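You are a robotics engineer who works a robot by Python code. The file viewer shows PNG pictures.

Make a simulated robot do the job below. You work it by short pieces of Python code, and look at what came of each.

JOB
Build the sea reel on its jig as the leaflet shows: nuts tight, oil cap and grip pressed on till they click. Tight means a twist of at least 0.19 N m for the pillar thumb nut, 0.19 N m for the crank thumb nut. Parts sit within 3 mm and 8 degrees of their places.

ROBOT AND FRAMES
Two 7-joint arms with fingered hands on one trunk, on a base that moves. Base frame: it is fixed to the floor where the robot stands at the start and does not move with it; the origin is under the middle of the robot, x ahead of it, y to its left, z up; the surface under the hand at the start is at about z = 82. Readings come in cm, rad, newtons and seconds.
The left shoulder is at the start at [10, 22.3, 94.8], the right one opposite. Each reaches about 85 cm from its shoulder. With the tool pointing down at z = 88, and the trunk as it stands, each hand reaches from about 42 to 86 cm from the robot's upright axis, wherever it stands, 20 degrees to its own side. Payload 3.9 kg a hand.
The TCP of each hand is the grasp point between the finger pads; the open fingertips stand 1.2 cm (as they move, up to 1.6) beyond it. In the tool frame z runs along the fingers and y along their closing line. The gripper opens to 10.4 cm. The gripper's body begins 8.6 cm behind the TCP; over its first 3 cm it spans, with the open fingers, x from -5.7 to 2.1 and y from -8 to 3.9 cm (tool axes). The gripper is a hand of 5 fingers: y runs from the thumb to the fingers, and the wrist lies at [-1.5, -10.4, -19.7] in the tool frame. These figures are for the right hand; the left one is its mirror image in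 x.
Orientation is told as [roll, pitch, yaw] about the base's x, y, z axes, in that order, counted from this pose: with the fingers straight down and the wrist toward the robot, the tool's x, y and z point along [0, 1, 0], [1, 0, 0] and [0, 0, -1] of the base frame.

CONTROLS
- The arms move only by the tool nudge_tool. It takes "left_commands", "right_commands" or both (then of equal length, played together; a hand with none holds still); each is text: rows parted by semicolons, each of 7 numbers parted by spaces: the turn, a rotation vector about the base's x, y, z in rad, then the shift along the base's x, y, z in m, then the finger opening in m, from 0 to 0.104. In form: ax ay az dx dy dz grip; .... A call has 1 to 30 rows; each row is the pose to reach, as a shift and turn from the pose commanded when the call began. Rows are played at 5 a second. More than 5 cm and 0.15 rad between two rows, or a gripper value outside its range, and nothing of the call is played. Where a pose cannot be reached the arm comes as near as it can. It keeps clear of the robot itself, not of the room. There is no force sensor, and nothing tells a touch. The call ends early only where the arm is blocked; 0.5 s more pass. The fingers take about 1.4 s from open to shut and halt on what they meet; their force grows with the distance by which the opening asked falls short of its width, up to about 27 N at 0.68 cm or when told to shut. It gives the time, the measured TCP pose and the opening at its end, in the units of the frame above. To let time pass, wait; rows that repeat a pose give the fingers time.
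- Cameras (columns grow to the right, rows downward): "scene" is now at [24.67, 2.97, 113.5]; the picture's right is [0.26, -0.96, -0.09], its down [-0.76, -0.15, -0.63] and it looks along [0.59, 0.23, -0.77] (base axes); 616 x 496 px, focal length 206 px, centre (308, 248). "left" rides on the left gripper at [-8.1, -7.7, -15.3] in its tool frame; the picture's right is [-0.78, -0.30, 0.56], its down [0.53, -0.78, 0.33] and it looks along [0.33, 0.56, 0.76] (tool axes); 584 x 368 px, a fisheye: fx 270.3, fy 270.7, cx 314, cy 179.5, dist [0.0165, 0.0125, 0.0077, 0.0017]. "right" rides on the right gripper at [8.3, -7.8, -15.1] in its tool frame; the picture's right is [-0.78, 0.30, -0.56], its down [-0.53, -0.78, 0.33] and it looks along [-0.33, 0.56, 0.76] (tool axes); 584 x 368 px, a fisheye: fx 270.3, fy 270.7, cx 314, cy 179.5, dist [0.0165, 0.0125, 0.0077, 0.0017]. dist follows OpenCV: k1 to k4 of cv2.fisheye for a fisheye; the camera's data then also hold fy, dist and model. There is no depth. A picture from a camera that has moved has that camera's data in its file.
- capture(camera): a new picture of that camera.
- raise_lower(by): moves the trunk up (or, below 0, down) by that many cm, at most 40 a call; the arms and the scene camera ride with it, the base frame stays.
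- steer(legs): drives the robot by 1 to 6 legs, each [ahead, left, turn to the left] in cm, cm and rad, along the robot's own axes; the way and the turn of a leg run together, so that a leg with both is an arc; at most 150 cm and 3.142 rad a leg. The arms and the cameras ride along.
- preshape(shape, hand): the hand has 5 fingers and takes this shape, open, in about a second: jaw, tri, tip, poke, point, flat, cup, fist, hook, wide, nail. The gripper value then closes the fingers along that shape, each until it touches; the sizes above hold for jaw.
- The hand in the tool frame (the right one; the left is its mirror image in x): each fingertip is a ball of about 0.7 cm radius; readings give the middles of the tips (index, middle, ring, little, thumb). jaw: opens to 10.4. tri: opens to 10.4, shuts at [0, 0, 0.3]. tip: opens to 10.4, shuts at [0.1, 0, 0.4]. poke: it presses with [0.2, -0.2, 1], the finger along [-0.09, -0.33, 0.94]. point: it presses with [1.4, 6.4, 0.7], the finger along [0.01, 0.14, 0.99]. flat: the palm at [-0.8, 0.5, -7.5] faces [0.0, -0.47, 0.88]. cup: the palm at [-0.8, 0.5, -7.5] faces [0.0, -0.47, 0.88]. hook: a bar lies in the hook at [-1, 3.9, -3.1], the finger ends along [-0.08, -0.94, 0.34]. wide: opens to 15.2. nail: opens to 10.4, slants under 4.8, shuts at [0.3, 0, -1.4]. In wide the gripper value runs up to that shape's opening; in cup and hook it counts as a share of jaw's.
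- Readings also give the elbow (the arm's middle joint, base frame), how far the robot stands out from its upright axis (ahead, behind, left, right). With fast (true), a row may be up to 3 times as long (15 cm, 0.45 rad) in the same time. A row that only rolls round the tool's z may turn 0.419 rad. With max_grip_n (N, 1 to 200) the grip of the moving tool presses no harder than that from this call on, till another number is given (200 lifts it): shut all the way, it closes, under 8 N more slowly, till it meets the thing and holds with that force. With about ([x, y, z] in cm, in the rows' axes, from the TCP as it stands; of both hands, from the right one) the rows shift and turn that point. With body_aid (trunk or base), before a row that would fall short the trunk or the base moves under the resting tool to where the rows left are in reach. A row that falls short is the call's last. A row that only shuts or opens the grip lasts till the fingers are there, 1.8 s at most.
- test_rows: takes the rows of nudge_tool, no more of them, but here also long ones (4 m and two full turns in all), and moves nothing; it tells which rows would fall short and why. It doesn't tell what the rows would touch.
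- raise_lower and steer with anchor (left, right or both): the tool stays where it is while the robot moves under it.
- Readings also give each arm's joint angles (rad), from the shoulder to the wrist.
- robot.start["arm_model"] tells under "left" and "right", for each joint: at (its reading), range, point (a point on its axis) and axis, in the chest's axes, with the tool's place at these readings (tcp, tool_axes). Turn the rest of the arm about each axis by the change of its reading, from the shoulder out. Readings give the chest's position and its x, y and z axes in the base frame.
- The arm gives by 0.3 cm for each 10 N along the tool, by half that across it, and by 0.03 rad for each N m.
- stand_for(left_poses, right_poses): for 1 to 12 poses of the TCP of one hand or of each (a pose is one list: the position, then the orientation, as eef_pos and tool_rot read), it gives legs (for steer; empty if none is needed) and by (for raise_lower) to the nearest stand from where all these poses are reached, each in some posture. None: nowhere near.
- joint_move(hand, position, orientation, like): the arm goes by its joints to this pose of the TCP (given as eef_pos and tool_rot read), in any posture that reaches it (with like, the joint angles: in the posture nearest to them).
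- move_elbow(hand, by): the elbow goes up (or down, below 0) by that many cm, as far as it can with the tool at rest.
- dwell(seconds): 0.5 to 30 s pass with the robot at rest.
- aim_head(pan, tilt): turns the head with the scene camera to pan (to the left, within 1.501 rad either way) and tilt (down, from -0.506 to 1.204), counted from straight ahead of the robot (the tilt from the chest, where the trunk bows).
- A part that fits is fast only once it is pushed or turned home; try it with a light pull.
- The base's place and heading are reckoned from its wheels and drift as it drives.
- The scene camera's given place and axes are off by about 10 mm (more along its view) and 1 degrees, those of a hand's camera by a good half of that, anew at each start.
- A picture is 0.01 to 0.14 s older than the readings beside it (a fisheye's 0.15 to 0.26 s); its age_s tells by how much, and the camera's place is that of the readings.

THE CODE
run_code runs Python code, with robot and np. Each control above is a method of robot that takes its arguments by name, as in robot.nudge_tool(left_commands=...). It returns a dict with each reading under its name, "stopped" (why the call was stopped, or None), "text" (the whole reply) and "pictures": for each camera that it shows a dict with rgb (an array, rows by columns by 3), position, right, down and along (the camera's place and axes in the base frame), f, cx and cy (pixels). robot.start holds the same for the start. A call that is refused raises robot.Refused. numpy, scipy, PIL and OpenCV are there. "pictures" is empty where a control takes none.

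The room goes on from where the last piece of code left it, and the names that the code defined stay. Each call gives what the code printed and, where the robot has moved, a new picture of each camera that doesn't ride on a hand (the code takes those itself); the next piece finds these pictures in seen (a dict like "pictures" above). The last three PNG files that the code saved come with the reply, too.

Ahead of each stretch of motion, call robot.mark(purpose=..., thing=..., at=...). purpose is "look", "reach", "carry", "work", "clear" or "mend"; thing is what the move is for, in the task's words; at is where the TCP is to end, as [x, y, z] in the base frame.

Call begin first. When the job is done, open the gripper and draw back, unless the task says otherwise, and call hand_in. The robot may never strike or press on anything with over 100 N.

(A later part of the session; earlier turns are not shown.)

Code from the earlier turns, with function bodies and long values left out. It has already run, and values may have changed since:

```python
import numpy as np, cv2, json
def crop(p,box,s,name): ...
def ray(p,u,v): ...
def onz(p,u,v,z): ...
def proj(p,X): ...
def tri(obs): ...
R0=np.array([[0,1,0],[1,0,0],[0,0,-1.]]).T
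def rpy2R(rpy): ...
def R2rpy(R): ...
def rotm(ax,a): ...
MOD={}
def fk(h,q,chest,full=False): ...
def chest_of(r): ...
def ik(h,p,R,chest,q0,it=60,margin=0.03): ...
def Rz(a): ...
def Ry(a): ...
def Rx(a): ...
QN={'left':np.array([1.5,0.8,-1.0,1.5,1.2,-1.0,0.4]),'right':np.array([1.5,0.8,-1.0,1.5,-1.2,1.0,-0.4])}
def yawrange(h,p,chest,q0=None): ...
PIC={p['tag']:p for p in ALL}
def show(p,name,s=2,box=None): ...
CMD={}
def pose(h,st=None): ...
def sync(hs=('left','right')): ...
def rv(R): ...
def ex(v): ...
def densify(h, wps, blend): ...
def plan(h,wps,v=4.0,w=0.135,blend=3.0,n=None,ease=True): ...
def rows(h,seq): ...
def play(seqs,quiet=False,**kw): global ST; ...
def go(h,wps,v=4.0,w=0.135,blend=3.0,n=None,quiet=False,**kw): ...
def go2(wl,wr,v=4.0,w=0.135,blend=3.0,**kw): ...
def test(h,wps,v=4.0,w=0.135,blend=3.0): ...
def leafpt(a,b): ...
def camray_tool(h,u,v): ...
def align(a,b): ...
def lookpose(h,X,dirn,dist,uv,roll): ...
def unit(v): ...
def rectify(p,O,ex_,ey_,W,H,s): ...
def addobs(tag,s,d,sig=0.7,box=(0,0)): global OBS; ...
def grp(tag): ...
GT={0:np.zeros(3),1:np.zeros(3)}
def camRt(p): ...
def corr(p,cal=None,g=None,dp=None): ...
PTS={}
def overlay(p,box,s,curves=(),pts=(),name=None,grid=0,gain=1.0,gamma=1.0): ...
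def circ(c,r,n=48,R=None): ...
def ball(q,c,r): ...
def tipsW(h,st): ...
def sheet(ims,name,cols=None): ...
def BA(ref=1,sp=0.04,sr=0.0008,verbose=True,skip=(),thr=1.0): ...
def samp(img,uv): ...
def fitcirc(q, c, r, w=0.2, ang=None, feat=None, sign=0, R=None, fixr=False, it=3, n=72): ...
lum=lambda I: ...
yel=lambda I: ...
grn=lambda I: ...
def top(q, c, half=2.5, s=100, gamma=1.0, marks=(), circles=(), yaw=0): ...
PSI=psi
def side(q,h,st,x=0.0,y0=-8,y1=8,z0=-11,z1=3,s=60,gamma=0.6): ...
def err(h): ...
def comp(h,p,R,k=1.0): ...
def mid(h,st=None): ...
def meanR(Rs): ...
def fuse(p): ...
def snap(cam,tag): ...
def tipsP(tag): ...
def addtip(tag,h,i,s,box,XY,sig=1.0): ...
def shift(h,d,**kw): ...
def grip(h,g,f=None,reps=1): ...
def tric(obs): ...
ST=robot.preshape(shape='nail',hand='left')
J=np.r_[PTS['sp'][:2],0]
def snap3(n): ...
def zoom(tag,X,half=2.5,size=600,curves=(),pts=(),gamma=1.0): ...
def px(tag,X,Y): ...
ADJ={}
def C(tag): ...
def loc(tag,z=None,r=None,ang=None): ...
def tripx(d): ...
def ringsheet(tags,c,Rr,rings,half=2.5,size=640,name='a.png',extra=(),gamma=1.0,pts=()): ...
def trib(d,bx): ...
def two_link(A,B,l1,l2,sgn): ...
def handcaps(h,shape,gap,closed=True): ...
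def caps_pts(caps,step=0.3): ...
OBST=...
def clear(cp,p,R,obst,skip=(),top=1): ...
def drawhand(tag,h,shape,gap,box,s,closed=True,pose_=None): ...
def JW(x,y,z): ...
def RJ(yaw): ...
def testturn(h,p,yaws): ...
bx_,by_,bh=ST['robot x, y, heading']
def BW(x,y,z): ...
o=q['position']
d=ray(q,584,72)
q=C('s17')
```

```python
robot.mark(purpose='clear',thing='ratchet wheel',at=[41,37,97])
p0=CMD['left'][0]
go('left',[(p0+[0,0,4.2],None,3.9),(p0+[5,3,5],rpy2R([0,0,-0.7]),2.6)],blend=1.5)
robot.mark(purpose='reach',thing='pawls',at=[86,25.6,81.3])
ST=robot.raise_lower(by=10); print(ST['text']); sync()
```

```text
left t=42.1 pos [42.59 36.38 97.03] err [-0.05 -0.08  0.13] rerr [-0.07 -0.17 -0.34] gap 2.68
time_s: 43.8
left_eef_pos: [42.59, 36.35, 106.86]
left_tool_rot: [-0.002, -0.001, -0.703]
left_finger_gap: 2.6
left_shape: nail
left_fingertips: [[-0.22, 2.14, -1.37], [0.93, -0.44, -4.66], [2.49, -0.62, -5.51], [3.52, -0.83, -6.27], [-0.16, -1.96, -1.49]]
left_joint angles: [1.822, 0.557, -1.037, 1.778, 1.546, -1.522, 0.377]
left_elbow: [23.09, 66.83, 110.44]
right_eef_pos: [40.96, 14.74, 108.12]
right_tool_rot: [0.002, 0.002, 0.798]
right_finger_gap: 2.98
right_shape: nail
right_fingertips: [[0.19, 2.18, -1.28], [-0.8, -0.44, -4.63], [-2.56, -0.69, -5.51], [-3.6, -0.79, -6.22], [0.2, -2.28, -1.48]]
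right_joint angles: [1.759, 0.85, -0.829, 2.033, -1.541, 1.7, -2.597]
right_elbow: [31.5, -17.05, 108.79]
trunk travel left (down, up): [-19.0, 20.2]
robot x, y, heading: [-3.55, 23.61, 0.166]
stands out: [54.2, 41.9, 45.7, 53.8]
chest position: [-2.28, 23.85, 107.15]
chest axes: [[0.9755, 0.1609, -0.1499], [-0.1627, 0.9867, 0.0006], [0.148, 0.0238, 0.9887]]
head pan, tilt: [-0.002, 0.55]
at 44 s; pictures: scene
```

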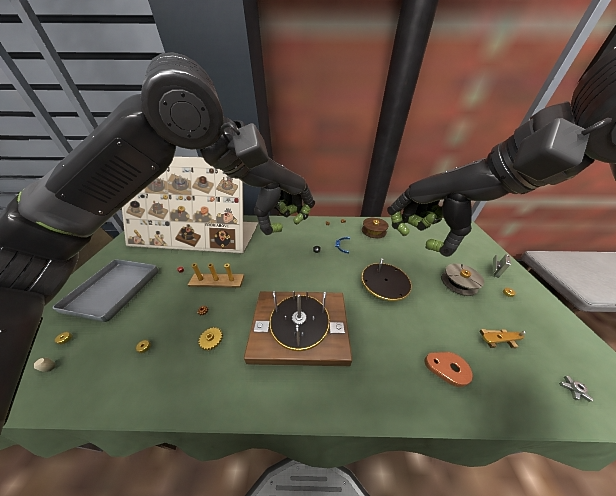

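```python
snap3(18)
sheet([show(PIC['l18'],'x.png',2),show(PIC['r18'],'x.png',2)],'a.png',1)
ch0=chest_of(ST); B0=np.array([bx_,by_,0])
def chest_at(f,l,t,ch=None):
    ch=ch or ch0
    Bn=B0+Rz(bh)@np.array([f,l,0]); return (Bn+Rz(t)@(ch[0]-B0),Rz(t)@ch[1])
def reach(h,p,R,chest,q0=None):
    best=None
    for s in (q0 if q0 is not None else ST[h+'_joint angles'],QN[h]):
        q,e=ik(h,p,R,chest,s,it=80)
        if best is None or e<best[1]: best=(q,e)
        if e<0.05: break
    return best
for f,l,t in [(15,-8,0),(17,-8,0),(19,-8,0),(21,-8,0),(17,-14,0.15),(19,-14,0.15),(19,-18,0.2),(15,-22,0),(15,-14,0.3),(15,-10,-0.3)]:
    ch=chest_at(f,l,t); o=[]
    for h,p,y in (('left',(86,25.6,81.2),-0.09),('right',(83.2,31.8,81.2),1.57),('right',(81.7,13.4,86),0.2),('right',(86,25.6,81.2),-0.09),('left',(83.2,31.8,81.2),-1.57)):
        q,e=reach(h,p,rpy2R([0,0,y]),ch); o.append('%.1f/%.2f'%(e,q[3]))
    print(f,l,t,o)
for P_ in ([[86,25.6,81.3,0,0,-0.09]],):
    print(robot.stand_for(left_poses=P_)['text'])
print(robot.stand_for(right_poses=[[83.2,31.8,81.3,0,0,1.57]])['text'])
```

```text
15 -8 0 ['0.2/0.13', '4.9/0.46', '0.0/1.32', '0.0/0.60', '6.0/0.51']
17 -8 0 ['0.0/0.58', '3.1/0.46', '0.0/1.43', '0.0/0.81', '5.7/0.06']
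19 -8 0 ['0.0/0.79', '7.9/0.22', '0.0/1.53', '0.0/0.97', '4.0/0.06']
21 -8 0 ['0.0/0.95', '0.0/0.43', '0.0/1.63', '0.0/1.10', '2.3/0.06']
17 -14 0.15 ['0.0/0.29', '1.0/0.06', '0.0/1.56', '0.0/0.92', '8.0/0.06']
19 -14 0.15 ['0.0/0.65', '0.0/0.42', '0.0/1.65', '0.0/1.06', '6.3/0.06']
19 -18 0.2 ['0.0/0.63', '0.0/0.38', '0.0/1.66', '0.0/1.01', '7.0/0.06']
15 -22 0 ['0.0/0.78', '9.3/0.46', '0.0/1.14', '6.6/0.06', '6.6/0.06']
15 -14 0.3 ['4.2/0.35', '0.0/0.30', '0.0/1.62', '0.0/1.04', '10.5/0.51']
15 -10 -0.3 ['0.0/1.09', '13.3/0.06', '0.0/0.83', '5.5/0.41', '0.9/0.06']
legs: [[7.5, -7.5, 0.0], [0.0, 0.0, -1.047]]
by: 0.0
legs: [[7.5, -7.5, 0.0], [0.0, 0.0, 1.047]]
by: 0.0
at 44 s; pictures: scene, x.png, a.png
```

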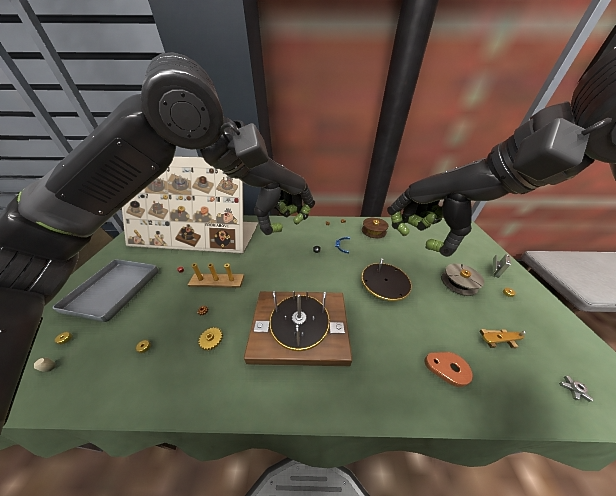

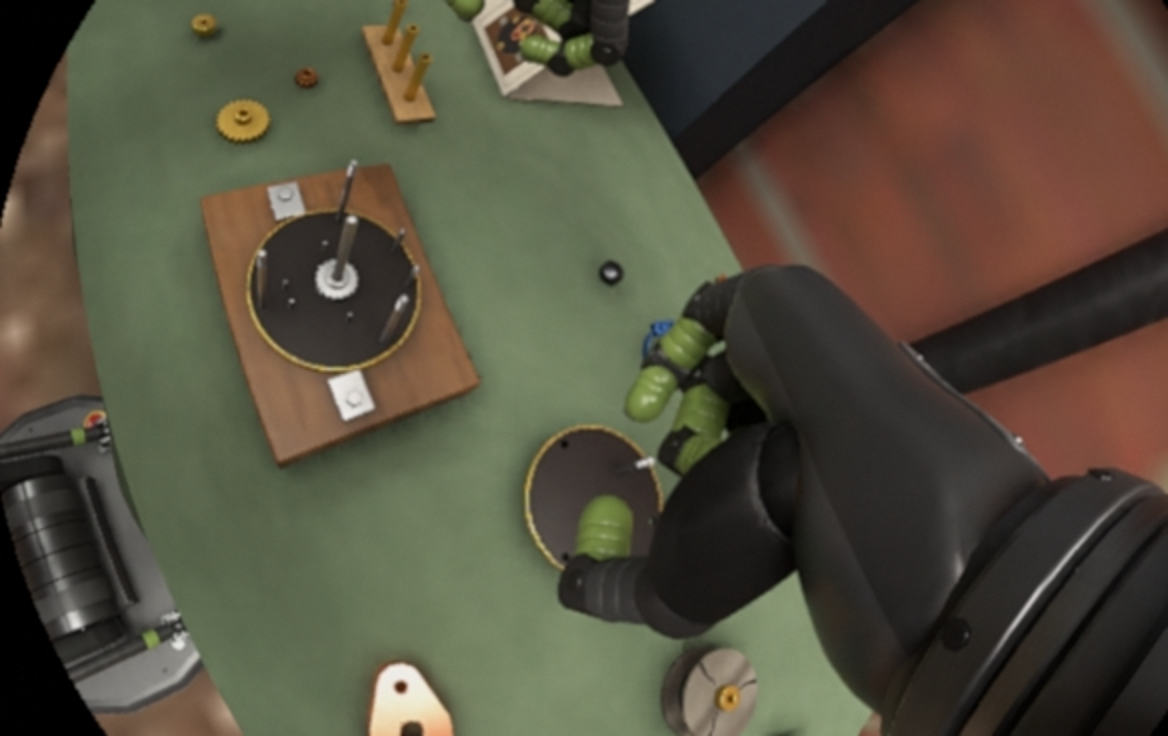

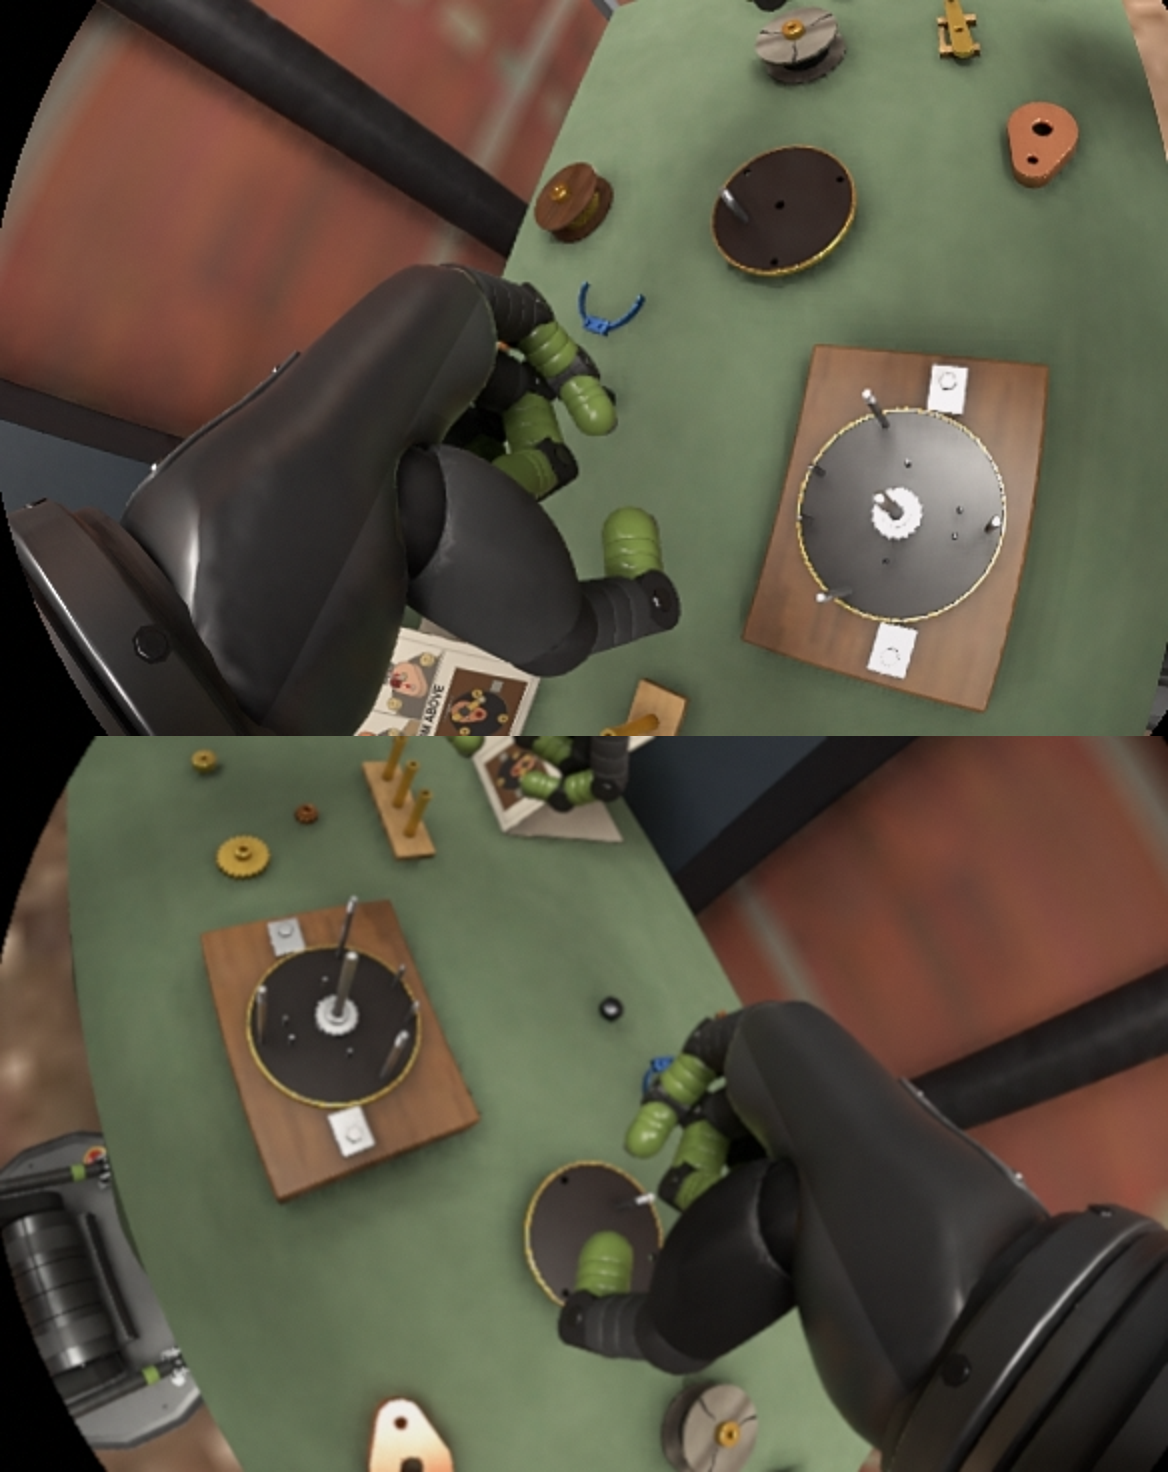

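```python
robot.mark(purpose='reach',thing='pawl',at=[86,25.6,81.3])
ST=robot.steer(legs=[[14.8,-7.3,-0.4]]); print(ST['text']); sync()
CURG=2; GT[2]=np.zeros(3)
Rg=rpy2R([0,0,-0.09])
wps=[((70,27,100),Rg,2.6),((85.5,25.8,90),Rg,2.6)]
print(test('left',wps+[((86,25.6,81.0),)]))
```

```text
time_s: 46.1
left_eef_pos: [58.38, 9.46, 107.03]
left_tool_rot: [-0.001, -0.002, -1.106]
left_finger_gap: 2.6
left_shape: nail
left_fingertips: [[-0.22, 2.14, -1.37], [0.93, -0.44, -4.66], [2.49, -0.62, -5.51], [3.52, -0.83, -6.27], [-0.16, -1.96, -1.49]]
left_joint angles: [1.824, 0.559, -1.037, 1.78, 1.548, -1.522, 0.379]
left_elbow: [52.55, 45.02, 110.74]
right_eef_pos: [48.32, -9.68, 108.16]
right_tool_rot: [0.001, 0.0, 0.399]
right_finger_gap: 2.98
right_shape: nail
right_fingertips: [[0.19, 2.18, -1.28], [-0.8, -0.44, -4.63], [-2.56, -0.69, -5.51], [-3.6, -0.79, -6.22], [0.2, -2.28, -1.48]]
right_joint angles: [1.759, 0.848, -0.829, 2.033, -1.541, 1.698, -2.595]
right_elbow: [27.13, -35.47, 108.96]
trunk travel left (down, up): [-18.8, 20.3]
robot x, y, heading: [10.73, 15.71, -0.235]
stands out: [54.0, 41.9, 45.7, 53.8]
chest position: [12.16, 15.64, 107.07]
chest axes: [[0.9612, -0.2324, -0.1489], [0.2351, 0.972, 0.0003], [0.1446, -0.0353, 0.9889]]
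head pan, tilt: [-0.002, 0.55]
every row is in reach
left fingertips at the last pose, as now bent (base frame): [[88.1, 25.3, 82.4], [85.7, 26.6, 85.7], [85.5, 28.2, 86.5], [85.5, 29.3, 87.2], [84.0, 25.6, 82.5]]
at 46 s; pictures: scene
```

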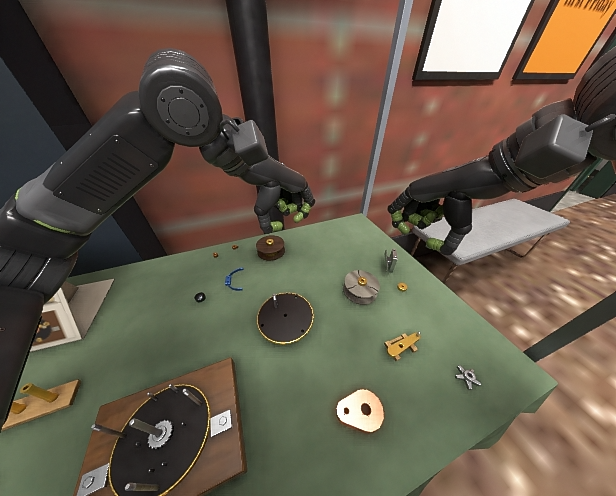

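```python
go('left',[((74,20,97),rpy2R([0,0,-0.45]),2.5),((85.7,25.8,87),Rg,2.5)],v=4.2)
snap3(19)
q=C('l19')
show(q,'a.png',2)
top(q,[86,25.6,82.9],2.5,150).save('b.png')
```

```text
left t=49.4 pos [85.67 25.84 86.76] err [-0.03  0.04 -0.24] rerr [-0.36 -0.2  -0.29] gap 2.53
at 49 s; pictures: scene, a.png, b.png
```

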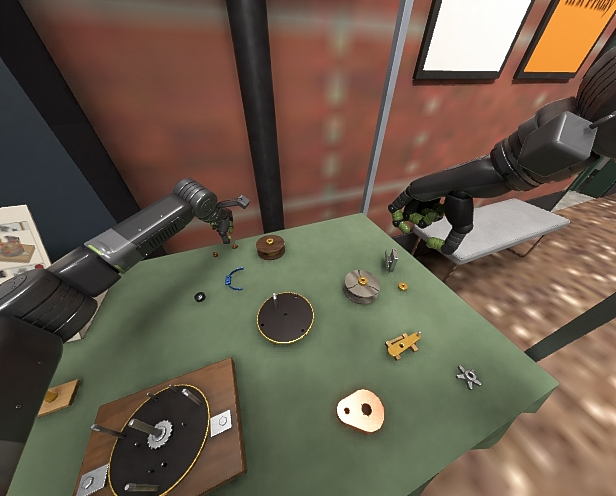

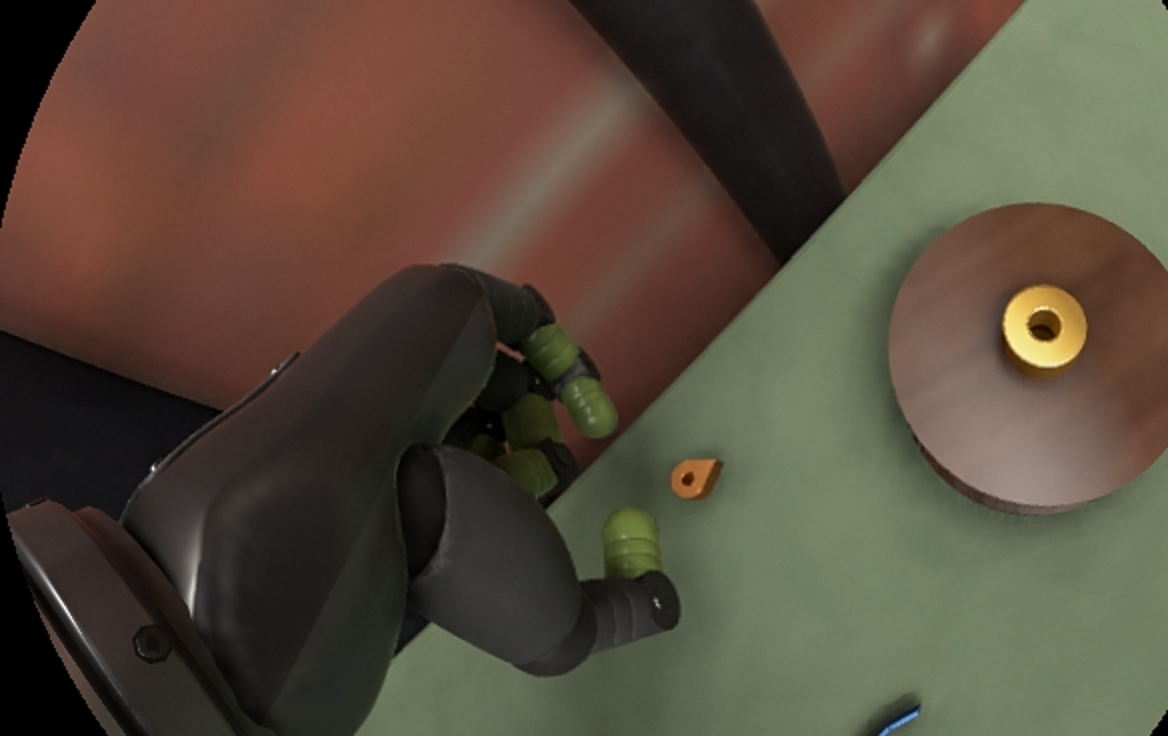

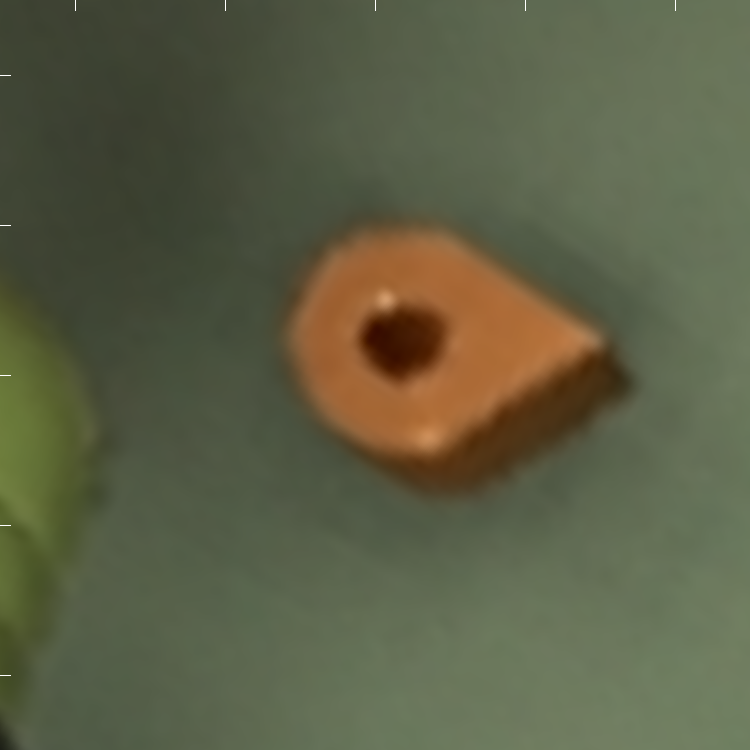

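```python
def topxy(c,half,s,X,Y,yaw=0): return np.array(c,float)+Rz(yaw)@np.array([half-Y/s,half-X/s,0])
def reproj(q,X,z): o=q['position']; return o+(X-o)*(z-o[2])/(X[2]-o[2])
PW=reproj(q,topxy([86,25.6,82.9],2.5,150,402,340),82.7); print(PW)
def pawlcurve(c,ang,R=np.eye(3)):
    a=np.radians(np.linspace(56.5,303.5,30)); X=np.vstack([[1.38,0,0],np.stack([.76*np.cos(a),.76*np.sin(a),0*a],1),[1.38,0,0]])
    return np.array(c)+X@(R@Rz(ang)).T
def aim(h,tag,X,pc,z):
    # command that brings the pinch centre pc (tool frame) over X, TCP at height z
    pm,Rm=PIC[tag]['tool']; pm=pm+ADJ.get(tag,0)
    return PIC[tag]['cmd'][h][0]+np.r_[(X-pm-Rm@np.array(pc))[:2],z-pm[2]]
PCL=[-0.27,-0.07,0]; PCR=[0.27,-0.07,0]
t=aim('left','l19',PW,PCL,82.4)
go('left',[(t+[0,0,1.5],),(t,)],v=2,blend=0.8)
snap('left','l20'); q=C('l20')
c,r_,e,E=fitcirc(q,PW,0.27,0.2,feat=lum,sign=1); print(c,r_,e); pm,Rm=PIC['l20']['tool']; print(Rm.T@(c-pm),ST['left_fingertips'])
zoom('l20',c,3,800,curves=[(pawlcurve(c,-np.pi/2),'cyan'),(pawlcurve(c-[0,0,.7],-np.pi/2),'yellow')]).save('a.png')
```

```text
[86.32 25.49 82.7 ]
left t=51.3 pos [86.41 25.8  82.64] err [-0.04  0.05 -0.01] rerr [-0.18 -0.04  0.23] gap 2.53
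[86.39 25.73 82.7 ] 0.2758628377512491 0.030516560641463904
[-0.05 -0.05 -0.1 ] [[-0.16, 2.0, -1.35], [0.93, -0.44, -4.66], [2.49, -0.62, -5.51], [3.52, -0.83, -6.27], [-0.22, -2.05, -1.48]]
at 51 s; pictures: scene, a.png
```

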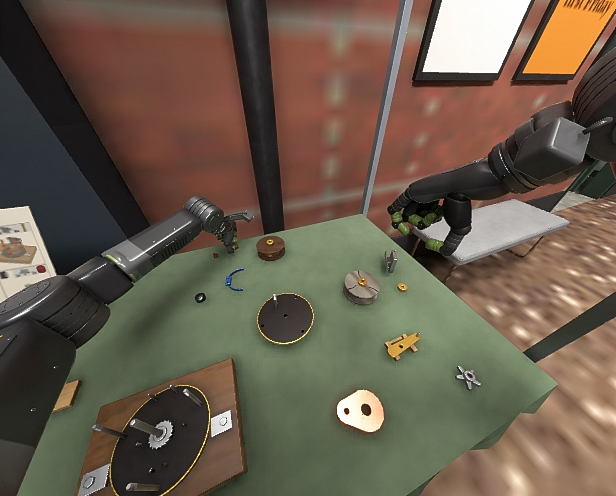

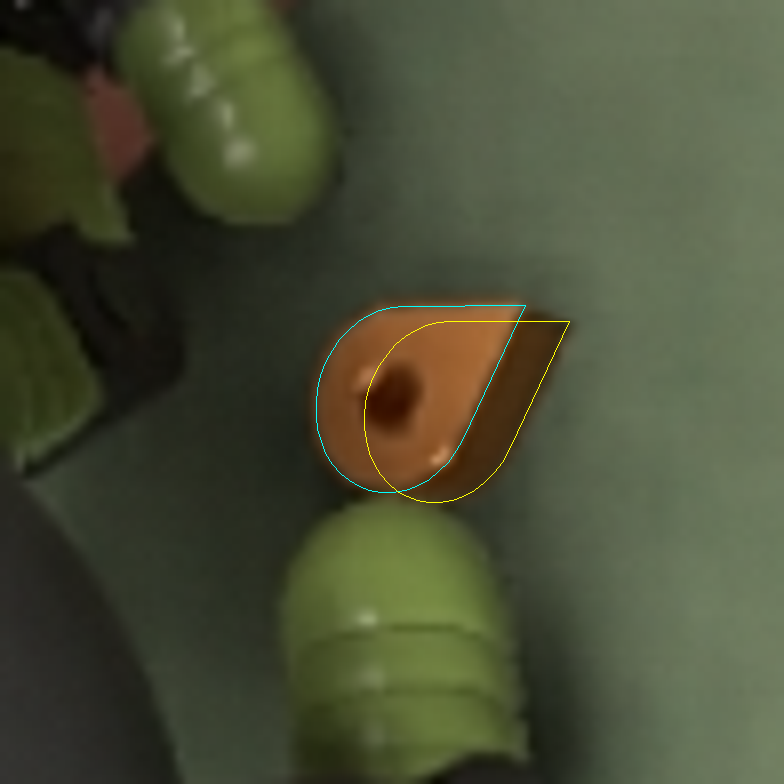

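```python
t=aim('left','l20',c,[-0.25,-0.07,0],81.02)
go('left',[(t,)],v=0.9)
snap('left','l21')
grip('left',0,5)
snap('left','l22')
robot.mark(purpose='carry',thing='pawl',at=list(JW(0,-3.1,85.2)))
go('left',[(CMD['left'][0]+[0,0,3.2],)],v=0.9)
print(ST['left_fingertips'])
snap('left','l23')
def tw(tag,x): pm,Rm=PIC[tag]['tool']; return pm+ADJ.get(tag,0)+Rm@np.array(x,float)
sheet([zoom(t,tw(t,[-0.25,0,-1.4]),2.5,620,curves=[(pawlcurve(tw(t,[-0.25,-0.07,-1.45]),-np.pi/2),'cyan')]) for t in ('l21','l22','l23')],'a.png')
```

```text
left t=52.2 pos [86.46 26.1  81.33] err [-0.02  0.15  0.26] rerr [-0.2  -0.27  0.17] gap 2.57
left t=53.0 pos [86.49 26.09 81.32] err [0.01 0.14 0.25] rerr [-0.2  -0.27  0.17] gap 1.6
tips [-0.31, 1.49, -1.37] [-0.2, -1.4, -1.51]
left t=54.4 pos [86.46 26.07 84.21] err [-0.02  0.12 -0.06] rerr [-0.18 -0.04  0.23] gap 1.09
[[-0.32, 1.19, -1.4], [0.91, -0.3, -5.31], [2.45, -0.77, -6.09], [3.6, -0.72, -6.77], [-0.4, -1.41, -1.48]]
at 54 s; pictures: scene, a.png
```

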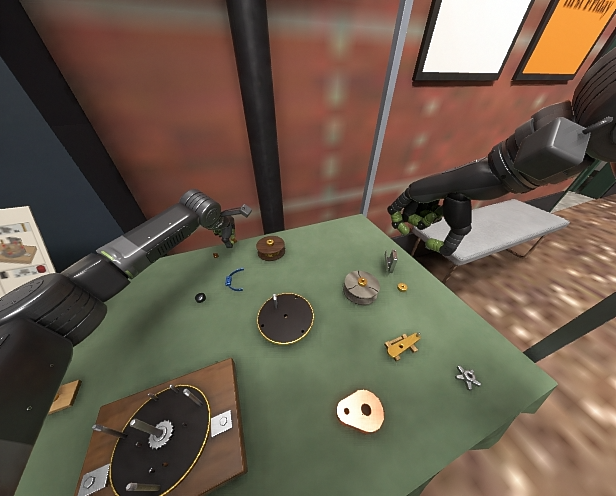

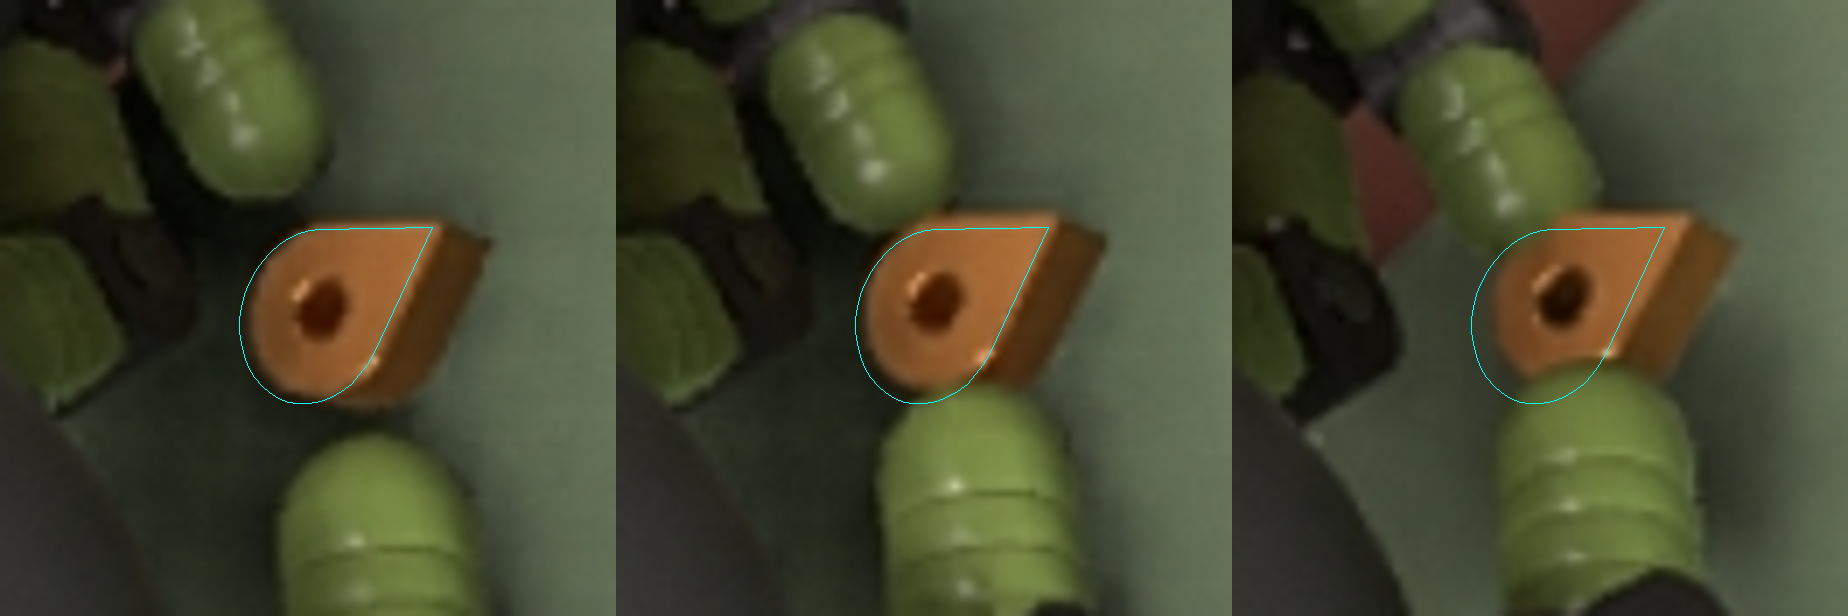

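```python
go('left',[((82,25.5,92),rpy2R([0,0,-0.3])),((58,22,103),rpy2R([0,0,-1.3]))],v=4.2)
robot.mark(purpose='reach',thing='second pawl',at=[83.4,31.8,81.3])
ST=robot.steer(legs=[[0,0,1.08]]); print(ST['text']); sync()
CURG=3; GT[3]=np.zeros(3)
Rg=rpy2R([0,0,1.6])
print(test('right',[((72,33,98),Rg,2.5),((83.4,31.8,87),Rg,2.5),((83.4,31.8,81),)]))
print(test('left',[(JW(0,12,104),RJ(-100)),(JW(0,-3.1,100),RJ(-185)),(JW(0,-3.1,85.2),)]))
```

```text
left t=57.0 pos [ 58.07  22.18 103.07] err [0.07 0.18 0.07] rerr [0.28 0.08 0.11] gap 1.09
time_s: 63.8
left_eef_pos: [35.27, 56.87, 102.97]
left_tool_rot: [-0.003, 0.004, -0.395]
left_finger_gap: 1.1
left_shape: nail
left_fingertips: [[-0.32, 1.19, -1.4], [0.89, -0.38, -5.47], [2.5, -0.63, -6.16], [3.75, -0.73, -6.72], [-0.23, -1.43, -1.5]]
left_joint angles: [1.663, 0.942, -0.949, 1.93, 1.78, -1.478, -0.021]
left_elbow: [1.64, 69.58, 106.71]
right_eef_pos: [54.25, 29.49, 108.17]
right_tool_rot: [0.001, 0.0, 1.298]
right_finger_gap: 2.98
right_shape: nail
right_fingertips: [[0.19, 2.18, -1.28], [-0.8, -0.44, -4.63], [-2.56, -0.69, -5.51], [-3.6, -0.79, -6.22], [0.2, -2.28, -1.48]]
right_joint angles: [1.754, 0.85, -0.831, 2.033, -1.545, 1.695, -2.597]
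right_elbow: [61.0, -2.92, 108.8]
trunk travel left (down, up): [-18.9, 20.2]
robot x, y, heading: [10.81, 15.6, 0.661]
stands out: [51.1, 41.8, 55.7, 53.8]
chest position: [11.93, 16.8, 107.19]
chest axes: [[0.7795, 0.6089, -0.1472], [-0.6156, 0.7881, -0.0001], [0.1159, 0.0907, 0.9891]]
head pan, tilt: [-0.002, 0.55]
stopped in leg 1: the robot was blocked (the scanner: something stands in the base's way); the commanded pose is now the measured one
right hand would fall short: row 3, 4, 5, 6, 7, 8, 9, 10, 11, 12 (row 3: joint 7 at its end (1 is at the shoulder); short by 1.0 cm and 0.017 rad; another posture of the arm reaches the last pose; with body_aid the robot looks for a place from which the rows are in reach)
right fingertips at the last pose, as now bent (base frame): [[83.1, 34.1, 82.3], [84.3, 31.6, 85.7], [85.9, 31.3, 86.5], [87.0, 31.2, 87.2], [83.3, 29.6, 82.5]]
left hand would fall short: row 21, 22, 23, 24, 25 (row 21: the arm would meet the other arm; short by 0.8 cm and 0.017 rad; another posture of the arm reaches the last pose; with body_aid the robot looks for a place from which the rows are in reach)
left fingertips at the last pose, as now bent (base frame): [[36.6, 30.5, 86.6], [38.3, 29.4, 90.6], [38.6, 27.8, 91.4], [38.8, 26.6, 91.9], [39.2, 30.5, 86.7]]
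at 64 s; pictures: scene
```

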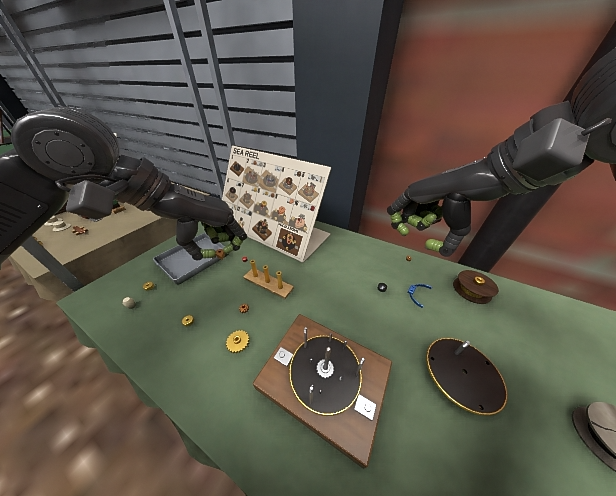

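```python
chest=chest_of(ST)
chn=(np.zeros(3),np.eye(3))
ql=np.array([1.5,0.9,-1.0,1.5,1.5,-1.2,0.0])
pl,Rl=fk('left',ql,chn); M_=np.diag([1,-1,1.]); 
q,e=ik('right',M_@pl,M_@Rl@np.diag([-1,1,1.]),chn,ql*[1,1,1,1,-1,-1,1]); print(q,e)
rng=np.random.default_rng(0)
def allik(h,p,R,chest,n=40,elz=90):
    out=[]
    for k in range(n):
        q0=rng.uniform(MOD[h]['rng'][:,0],MOD[h]['rng'][:,1]); q0[:4]=rng.uniform([0.5,0,-2,0.5],[2.6,1.8,0.5,2])
        q,e=ik(h,p,R,chest,q0,it=100)
        if e<0.05:
            el=fk(h,q,chest,True)[2][3]
            if el[2]>elz: out.append((q,el))
    return sorted(out,key=lambda a:(np.sign(a[0][5]),a[1][2]))
for p,R in (((83.4,31.8,81),rpy2R([0,0,1.6])),(JW(0,3.1,85.2),RJ(185))):
    print(p)
    for q,el in allik('right',p,R,chest): print(q,el)
```

```text
[ 1.14  0.46 -0.16  1.5  -2.2   1.72  2.96] 0.0021688886330814756
(83.4, 31.8, 81)
[ 1.24  0.33  0.04  0.74  0.72 -1.59 -1.12] [57.68 10.53 94.15]
[ 1.24  0.35 -0.01  0.74  0.77 -1.58 -1.11] [57.85 10.07 94.22]
[ 1.24  0.36 -0.05  0.74  0.81 -1.57 -1.09] [58.01  9.66 94.3 ]
[ 1.25  0.44 -0.27  0.74  1.01 -1.5  -1.04] [58.74  7.79 94.98]
[ 1.3   0.53 -0.56  0.74  1.28 -1.4  -1.  ] [59.65  5.66 96.49]
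[ 1.37  0.6  -0.85  0.74  1.52 -1.3  -0.98] [60.37  4.17 98.4 ]
[ 1.45  0.65 -1.11  0.74  1.73 -1.22 -0.98] [ 60.87   3.32 100.29]
[ 1.46  0.65 -1.13  0.74  1.75 -1.21 -0.99] [ 60.89   3.3  100.41]
[ 1.46  0.65 -1.15  0.74  1.76 -1.21 -0.99] [ 60.92   3.25 100.56]
[ 1.46  0.65 -1.15  0.74  1.77 -1.21 -0.99] [ 60.93   3.24 100.61]
[ 1.57  0.67 -1.46  0.74  2.02 -1.12 -1.02] [ 61.3    2.9  102.96]
[ 1.59  0.68 -1.5   0.74  2.05 -1.1  -1.03] [ 61.34   2.89 103.29]
[ 1.59  0.68 -1.52  0.74  2.07 -1.1  -1.03] [ 61.35   2.9  103.44]
[ 1.64  0.68 -1.64  0.74  2.17 -1.07 -1.05] [ 61.43   2.95 104.41]
[ 1.67  0.67 -1.71  0.74  2.23 -1.05 -1.07] [ 61.46   3.04 104.94]
[ 1.24  0.31  0.09  0.74 -2.47  1.61  2.01] [57.51 11.01 94.11]
[ 1.24  0.39 -0.13  0.74 -2.25  1.54  2.07] [58.28  8.93 94.51]
[ 1.29  0.52 -0.53  0.74 -1.89  1.41  2.14] [59.55  5.88 96.28]
[1.43 0.02 1.04 0.74 2.82 1.67 1.64] [55.08 19.07 98.21]
[ 1.48  0.66 -1.21  0.74 -1.33  1.19  2.15] [ 61.02   3.13 101.05]
[ 1.61 -0.03  1.56  0.74  2.3   1.56  1.47] [ 54.98  20.78 103.09]
[ 1.73 -0.01  1.89  0.74  1.97  1.45  1.4 ] [ 55.42  20.49 106.38]
[1.77 0.   2.   0.74 1.87 1.4  1.38] [ 55.65  20.15 107.41]
[ 1.91  0.55 -2.51  0.74 -0.11  0.92  1.81] [ 60.95   6.13 110.6 ]
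[1.92 0.13 2.54 0.74 1.33 1.19 1.38] [ 57.22  16.93 111.5 ]
[36.79 36.39 85.2 ]
[ 1.28  0.27 -1.1   1.78  1.85 -1.79 -1.2 ] [56.25 13.92 93.85]
[ 1.3   0.28 -1.12  1.78  1.87 -1.77 -1.2 ] [56.55 13.8  94.4 ]
[ 1.33  0.3  -1.16  1.78  1.89 -1.74 -1.21] [56.97 13.64 95.24]
[ 1.43  0.33 -1.29  1.78  1.97 -1.63 -1.25] [58.19 13.22 98.3 ]
[ 1.47  0.34 -1.33  1.78  2.   -1.59 -1.27] [58.54 13.11 99.47]
[ 1.58  0.36 -1.46  1.78  2.08 -1.5  -1.32] [ 59.15  12.96 102.42]
[ 1.68  0.36 -1.58  1.78  2.16 -1.41 -1.37] [ 59.41  12.97 105.36]
[ 2.18  0.21 -2.19  1.78  2.73 -1.05 -1.81] [ 55.13  15.56 120.01]
[ 1.16  0.2  -0.95  1.78 -1.39  1.93  1.98] [53.91 14.84 90.42]
[ 1.24  0.25 -1.05  1.78 -1.32  1.83  1.96] [55.58 14.17 92.73]
[ 1.38  0.31 -1.22  1.78 -1.22  1.69  1.91] [57.59 13.42 96.64]
[ 1.47  0.34 -1.34  1.78 -1.14  1.59  1.87] [58.54 13.11 99.48]
[ 1.52  0.35 -1.39  1.78 -1.1   1.54  1.85] [ 58.87  13.02 100.85]
[ 1.6   0.36 -1.48  1.78 -1.05  1.48  1.81] [ 59.23  12.95 103.02]
[ 1.96  0.32 -1.92  1.78 -0.7   1.19  1.57] [ 58.26  13.85 113.67]
[ 2.12  0.24 -2.11  1.78 -0.5   1.09  1.4 ] [ 56.22  14.99 118.31]
[ 2.26  0.15 -2.29  1.78 -0.27  1.02  1.21] [ 53.31  16.48 122.27]
at 64 s; pictures: none, as the robot has not moved
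```

```python
q0=np.array(ST['right_joint angles'])
tp=np.array([76,32,100.]); 
q1,e=ik('right',tp,rpy2R([0,0,1.6]),chest,[1.7,0.7,-1.15,1.2,1.7,-1.5,-0.5]); print(q1,e)
cp=caps_pts(handcaps('right','nail',3))
for s in np.linspace(0,1,11):
    p_,R_=fk('right',q0+s*(q1-q0),chest); X=p_+cp[0]@R_.T
    print(round(s,1),p_,'zmin %.1f'%(X[:,2]-cp[1]).min(),'xmax %.1f'%(X[:,0]+cp[1]).max(),'ymax %.1f'%(X[:,1]+cp[1]).max())
# pole behind the table
def planeline(q,a,b): 
    n=unit(np.cross(ray(q,*a),ray(q,*b))); return n,n@q['position']
n1,d1_=planeline(C('s0'),(378,20),(364,140)); n2,d2_=planeline(C('l19'),(325,10),(408,112))
print(np.linalg.solve(np.array([n1,n2,[0,0,1]]),[d1_,d2_,95]))
```

```text
[ 1.71  0.78 -1.09  1.18  1.72 -1.45 -0.53] 0.004116069906812309
0.0 [ 54.3   29.27 108.25] zmin 108.9 xmax 60.5 ymax 35.1
0.1 [ 47.07  33.37 112.32] zmin 112.8 xmax 59.9 ymax 38.5
0.2 [ 43.13  35.74 120.85] zmin 118.1 xmax 62.8 ymax 40.5
0.3 [ 45.3   37.01 131.17] zmin 122.9 xmax 65.5 ymax 41.5
0.4 [ 53.93  37.72 139.22] zmin 121.9 xmax 72.1 ymax 42.2
0.5 [ 66.55  38.13 141.49] zmin 121.0 xmax 78.6 ymax 42.6
0.6 [ 78.96  38.19 136.72] zmin 118.1 xmax 80.7 ymax 42.7
0.7 [ 87.03  37.78 126.51] zmin 111.8 xmax 87.1 ymax 42.4
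0.8 [ 88.55  36.72 114.51] zmin 109.2 xmax 88.4 ymax 41.6
0.9 [ 83.98  34.87 104.78] zmin 104.8 xmax 85.7 ymax 40.2
1.0 [ 76.  32. 100.] zmin 100.7 xmax 82.0 ymax 37.8
[131.07  11.02  95.  ]
at 64 s; pictures: none, as the robot has not moved
```

```python
tp=np.array([80,32,96.]); q1,e=ik('right',tp,rpy2R([0,0,1.6]),chest,q1); print(q1,e)
ST=robot.joint_move(hand='right',position=list(tp),orientation=[0,0,1.6],like=list(q1)); print(ST['text']); sync()
Rg=rpy2R([0,0,1.6])
print(test('right',[((83.4,31.8,87),Rg,2.5),((83.4,31.8,81),)]))
go('right',[((83.2,31.8,86),Rg,2.5)],v=3)
snap3(24)
q=C('r24'); show(q,'a.png',2); top(q,[83.4,31.8,82.7],2.5,150).save('b.png')
```

```text
[ 1.67  0.73 -1.1   0.98  1.71 -1.42 -0.7 ] 0.00023969001963896185
time_s: 69.8
left_eef_pos: [35.29, 56.85, 102.98]
left_tool_rot: [-0.003, 0.004, -0.395]
left_finger_gap: 1.1
left_shape: nail
left_fingertips: [[-0.32, 1.19, -1.4], [0.89, -0.38, -5.47], [2.5, -0.63, -6.16], [3.75, -0.73, -6.72], [-0.23, -1.43, -1.5]]
left_joint angles: [1.665, 0.942, -0.949, 1.932, 1.782, -1.478, -0.019]
left_elbow: [1.64, 69.58, 106.71]
right_eef_pos: [79.98, 32.09, 96.08]
right_tool_rot: [0.003, 0.0, 1.599]
right_finger_gap: 2.98
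right_shape: nail
right_fingertips: [[0.19, 2.18, -1.28], [-0.8, -0.44, -4.63], [-2.56, -0.69, -5.51], [-3.6, -0.79, -6.22], [0.2, -2.28, -1.48]]
right_joint angles: [1.637, 0.726, -1.03, 0.991, 1.663, -1.443, -0.696]
right_elbow: [61.47, 1.13, 105.69]
trunk travel left (down, up): [-18.9, 20.2]
robot x, y, heading: [10.81, 15.6, 0.661]
stands out: [70.8, 41.8, 55.7, 50.3]
chest position: [11.93, 16.93, 107.16]
chest axes: [[0.7794, 0.6088, -0.1481], [-0.6156, 0.7881, 0.0002], [0.1168, 0.0911, 0.989]]
head pan, tilt: [-0.002, 0.55]
every row is in reach
right fingertips at the last pose, as now bent (base frame): [[83.1, 33.9, 82.2], [84.3, 31.3, 85.6], [85.9, 31.1, 86.4], [87.0, 31.0, 87.1], [83.3, 29.4, 82.4]]
right t=71.2 pos [83.21 31.69 86.  ] err [ 0.01 -0.11  0.  ] rerr [-0.    0.11  0.11] gap 2.52
at 71 s; pictures: scene, a.png, b.png
```

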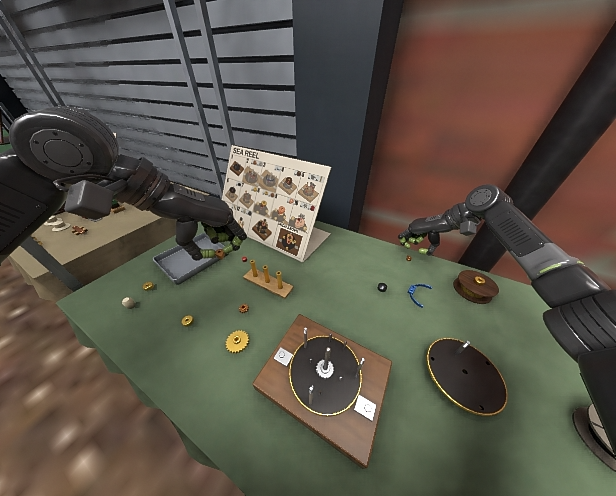

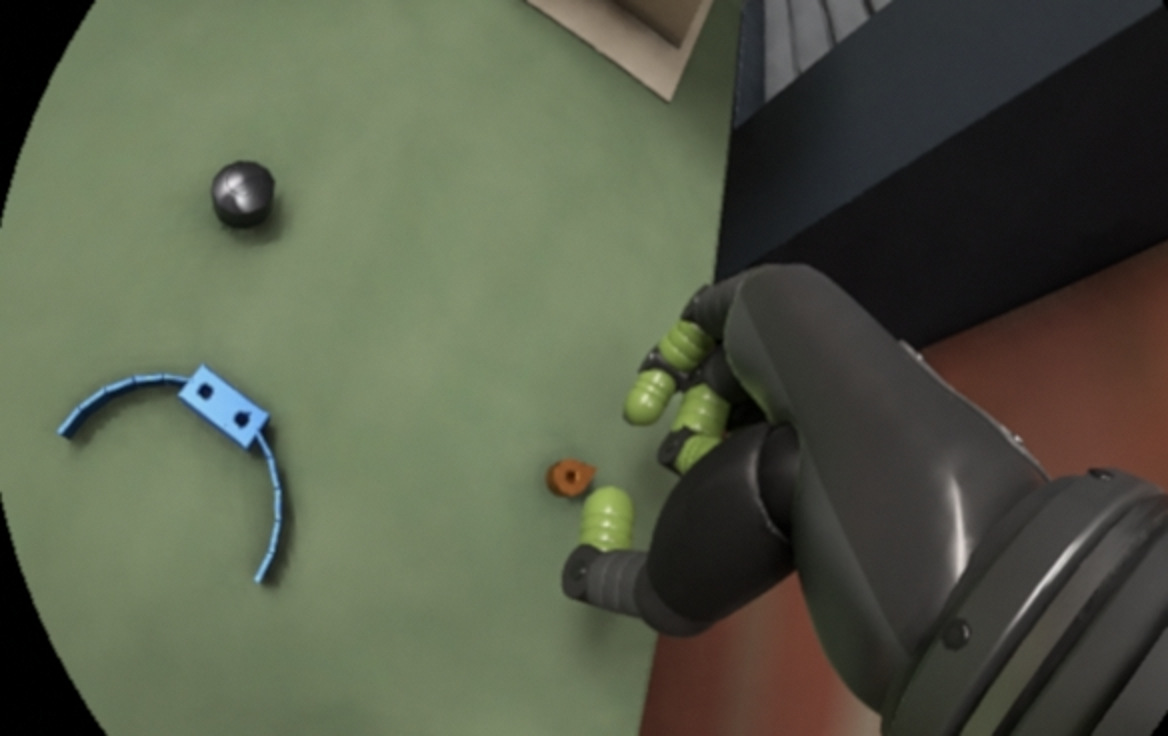

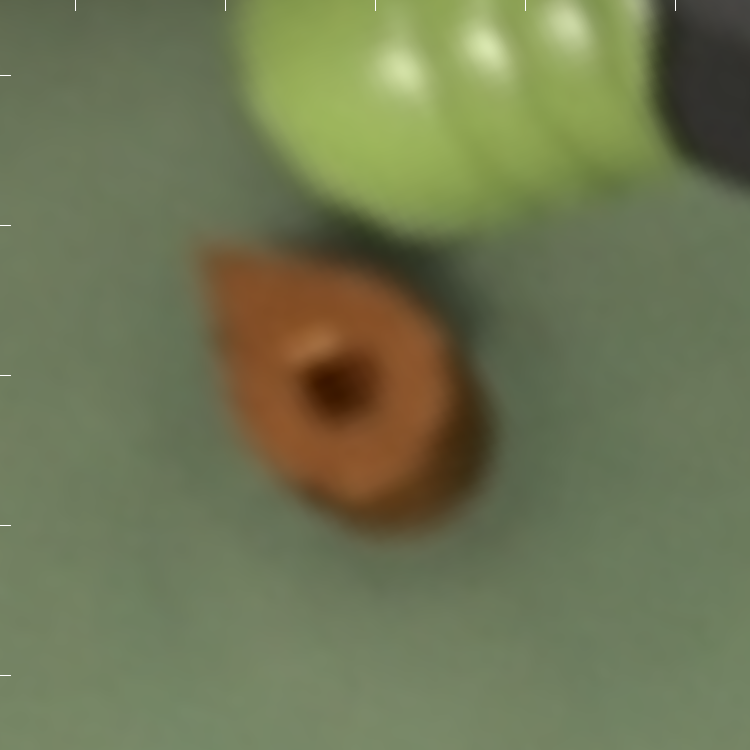

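```python
PW1=topxy([83.4,31.8,82.7],2.5,150,337,384); a1=np.radians(44.2); print(PW1)
yw=a1-np.radians(85); Rg=rpy2R([0,0,yw])
off=PIC['r24']['tool'][0]-CMD['right'][0]; print(off)
t=np.r_[(PW1-Rg@np.array(PCR))[:2],83.0]-off
wps=[(t+[0,0,1.5],Rg),(t,)]
print(test('right',wps+[(t-[0,0,2],)]))
```

```text
[83.34 32.05 82.7 ]
[-0.02 -0.01 -0.07]
every row is in reach
right fingertips at the last pose, as now bent (base frame): [[84.9, 30.6, 82.4], [82.4, 31.3, 85.7], [81.1, 30.3, 86.5], [80.3, 29.5, 87.2], [81.9, 33.2, 82.5]]
at 71 s; pictures: scene
```

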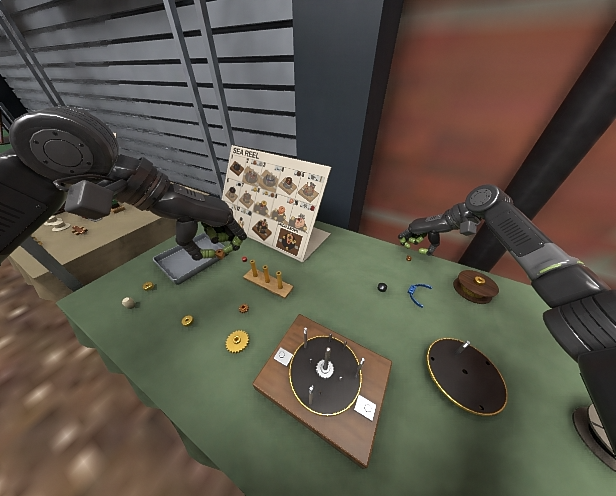

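```python
go('right',wps,v=2,blend=0.8)
snap('right','r25'); q=C('r25')
org=lambda I:(I[...,0]-I[...,1])/(I.mean(-1)+10)*100
c,r_,e,E=fitcirc(q,PW1,0.27,0.2,feat=lum,sign=1); print(c,r_,e); pm,Rm=PIC['r25']['tool']; print(Rm.T@(c-pm),ST['right_fingertips'],ST['right_joint angles'])
zoom('r25',c,3,800,curves=[(pawlcurve(c,a1),'cyan'),(pawlcurve(c-[0,0,.7],a1),'yellow')]).save('a.png')
```

```text
right t=75.5 pos [83.25 31.79 82.99] err [ 0.01 -0.02 -0.08] rerr [-0.29  0.1   0.18] gap 2.52
[83.2  31.93 82.7 ] 0.20441394995918463 0.011453513437026804
[ 0.07 -0.16  0.21] [[0.24, 2.02, -1.34], [-0.8, -0.44, -4.63], [-2.56, -0.69, -5.51], [-3.6, -0.79, -6.22], [0.18, -1.99, -1.51]] [1.506, 0.422, -1.23, 0.932, 0.625, -1.801, 1.731]
at 76 s; pictures: scene, a.png
```

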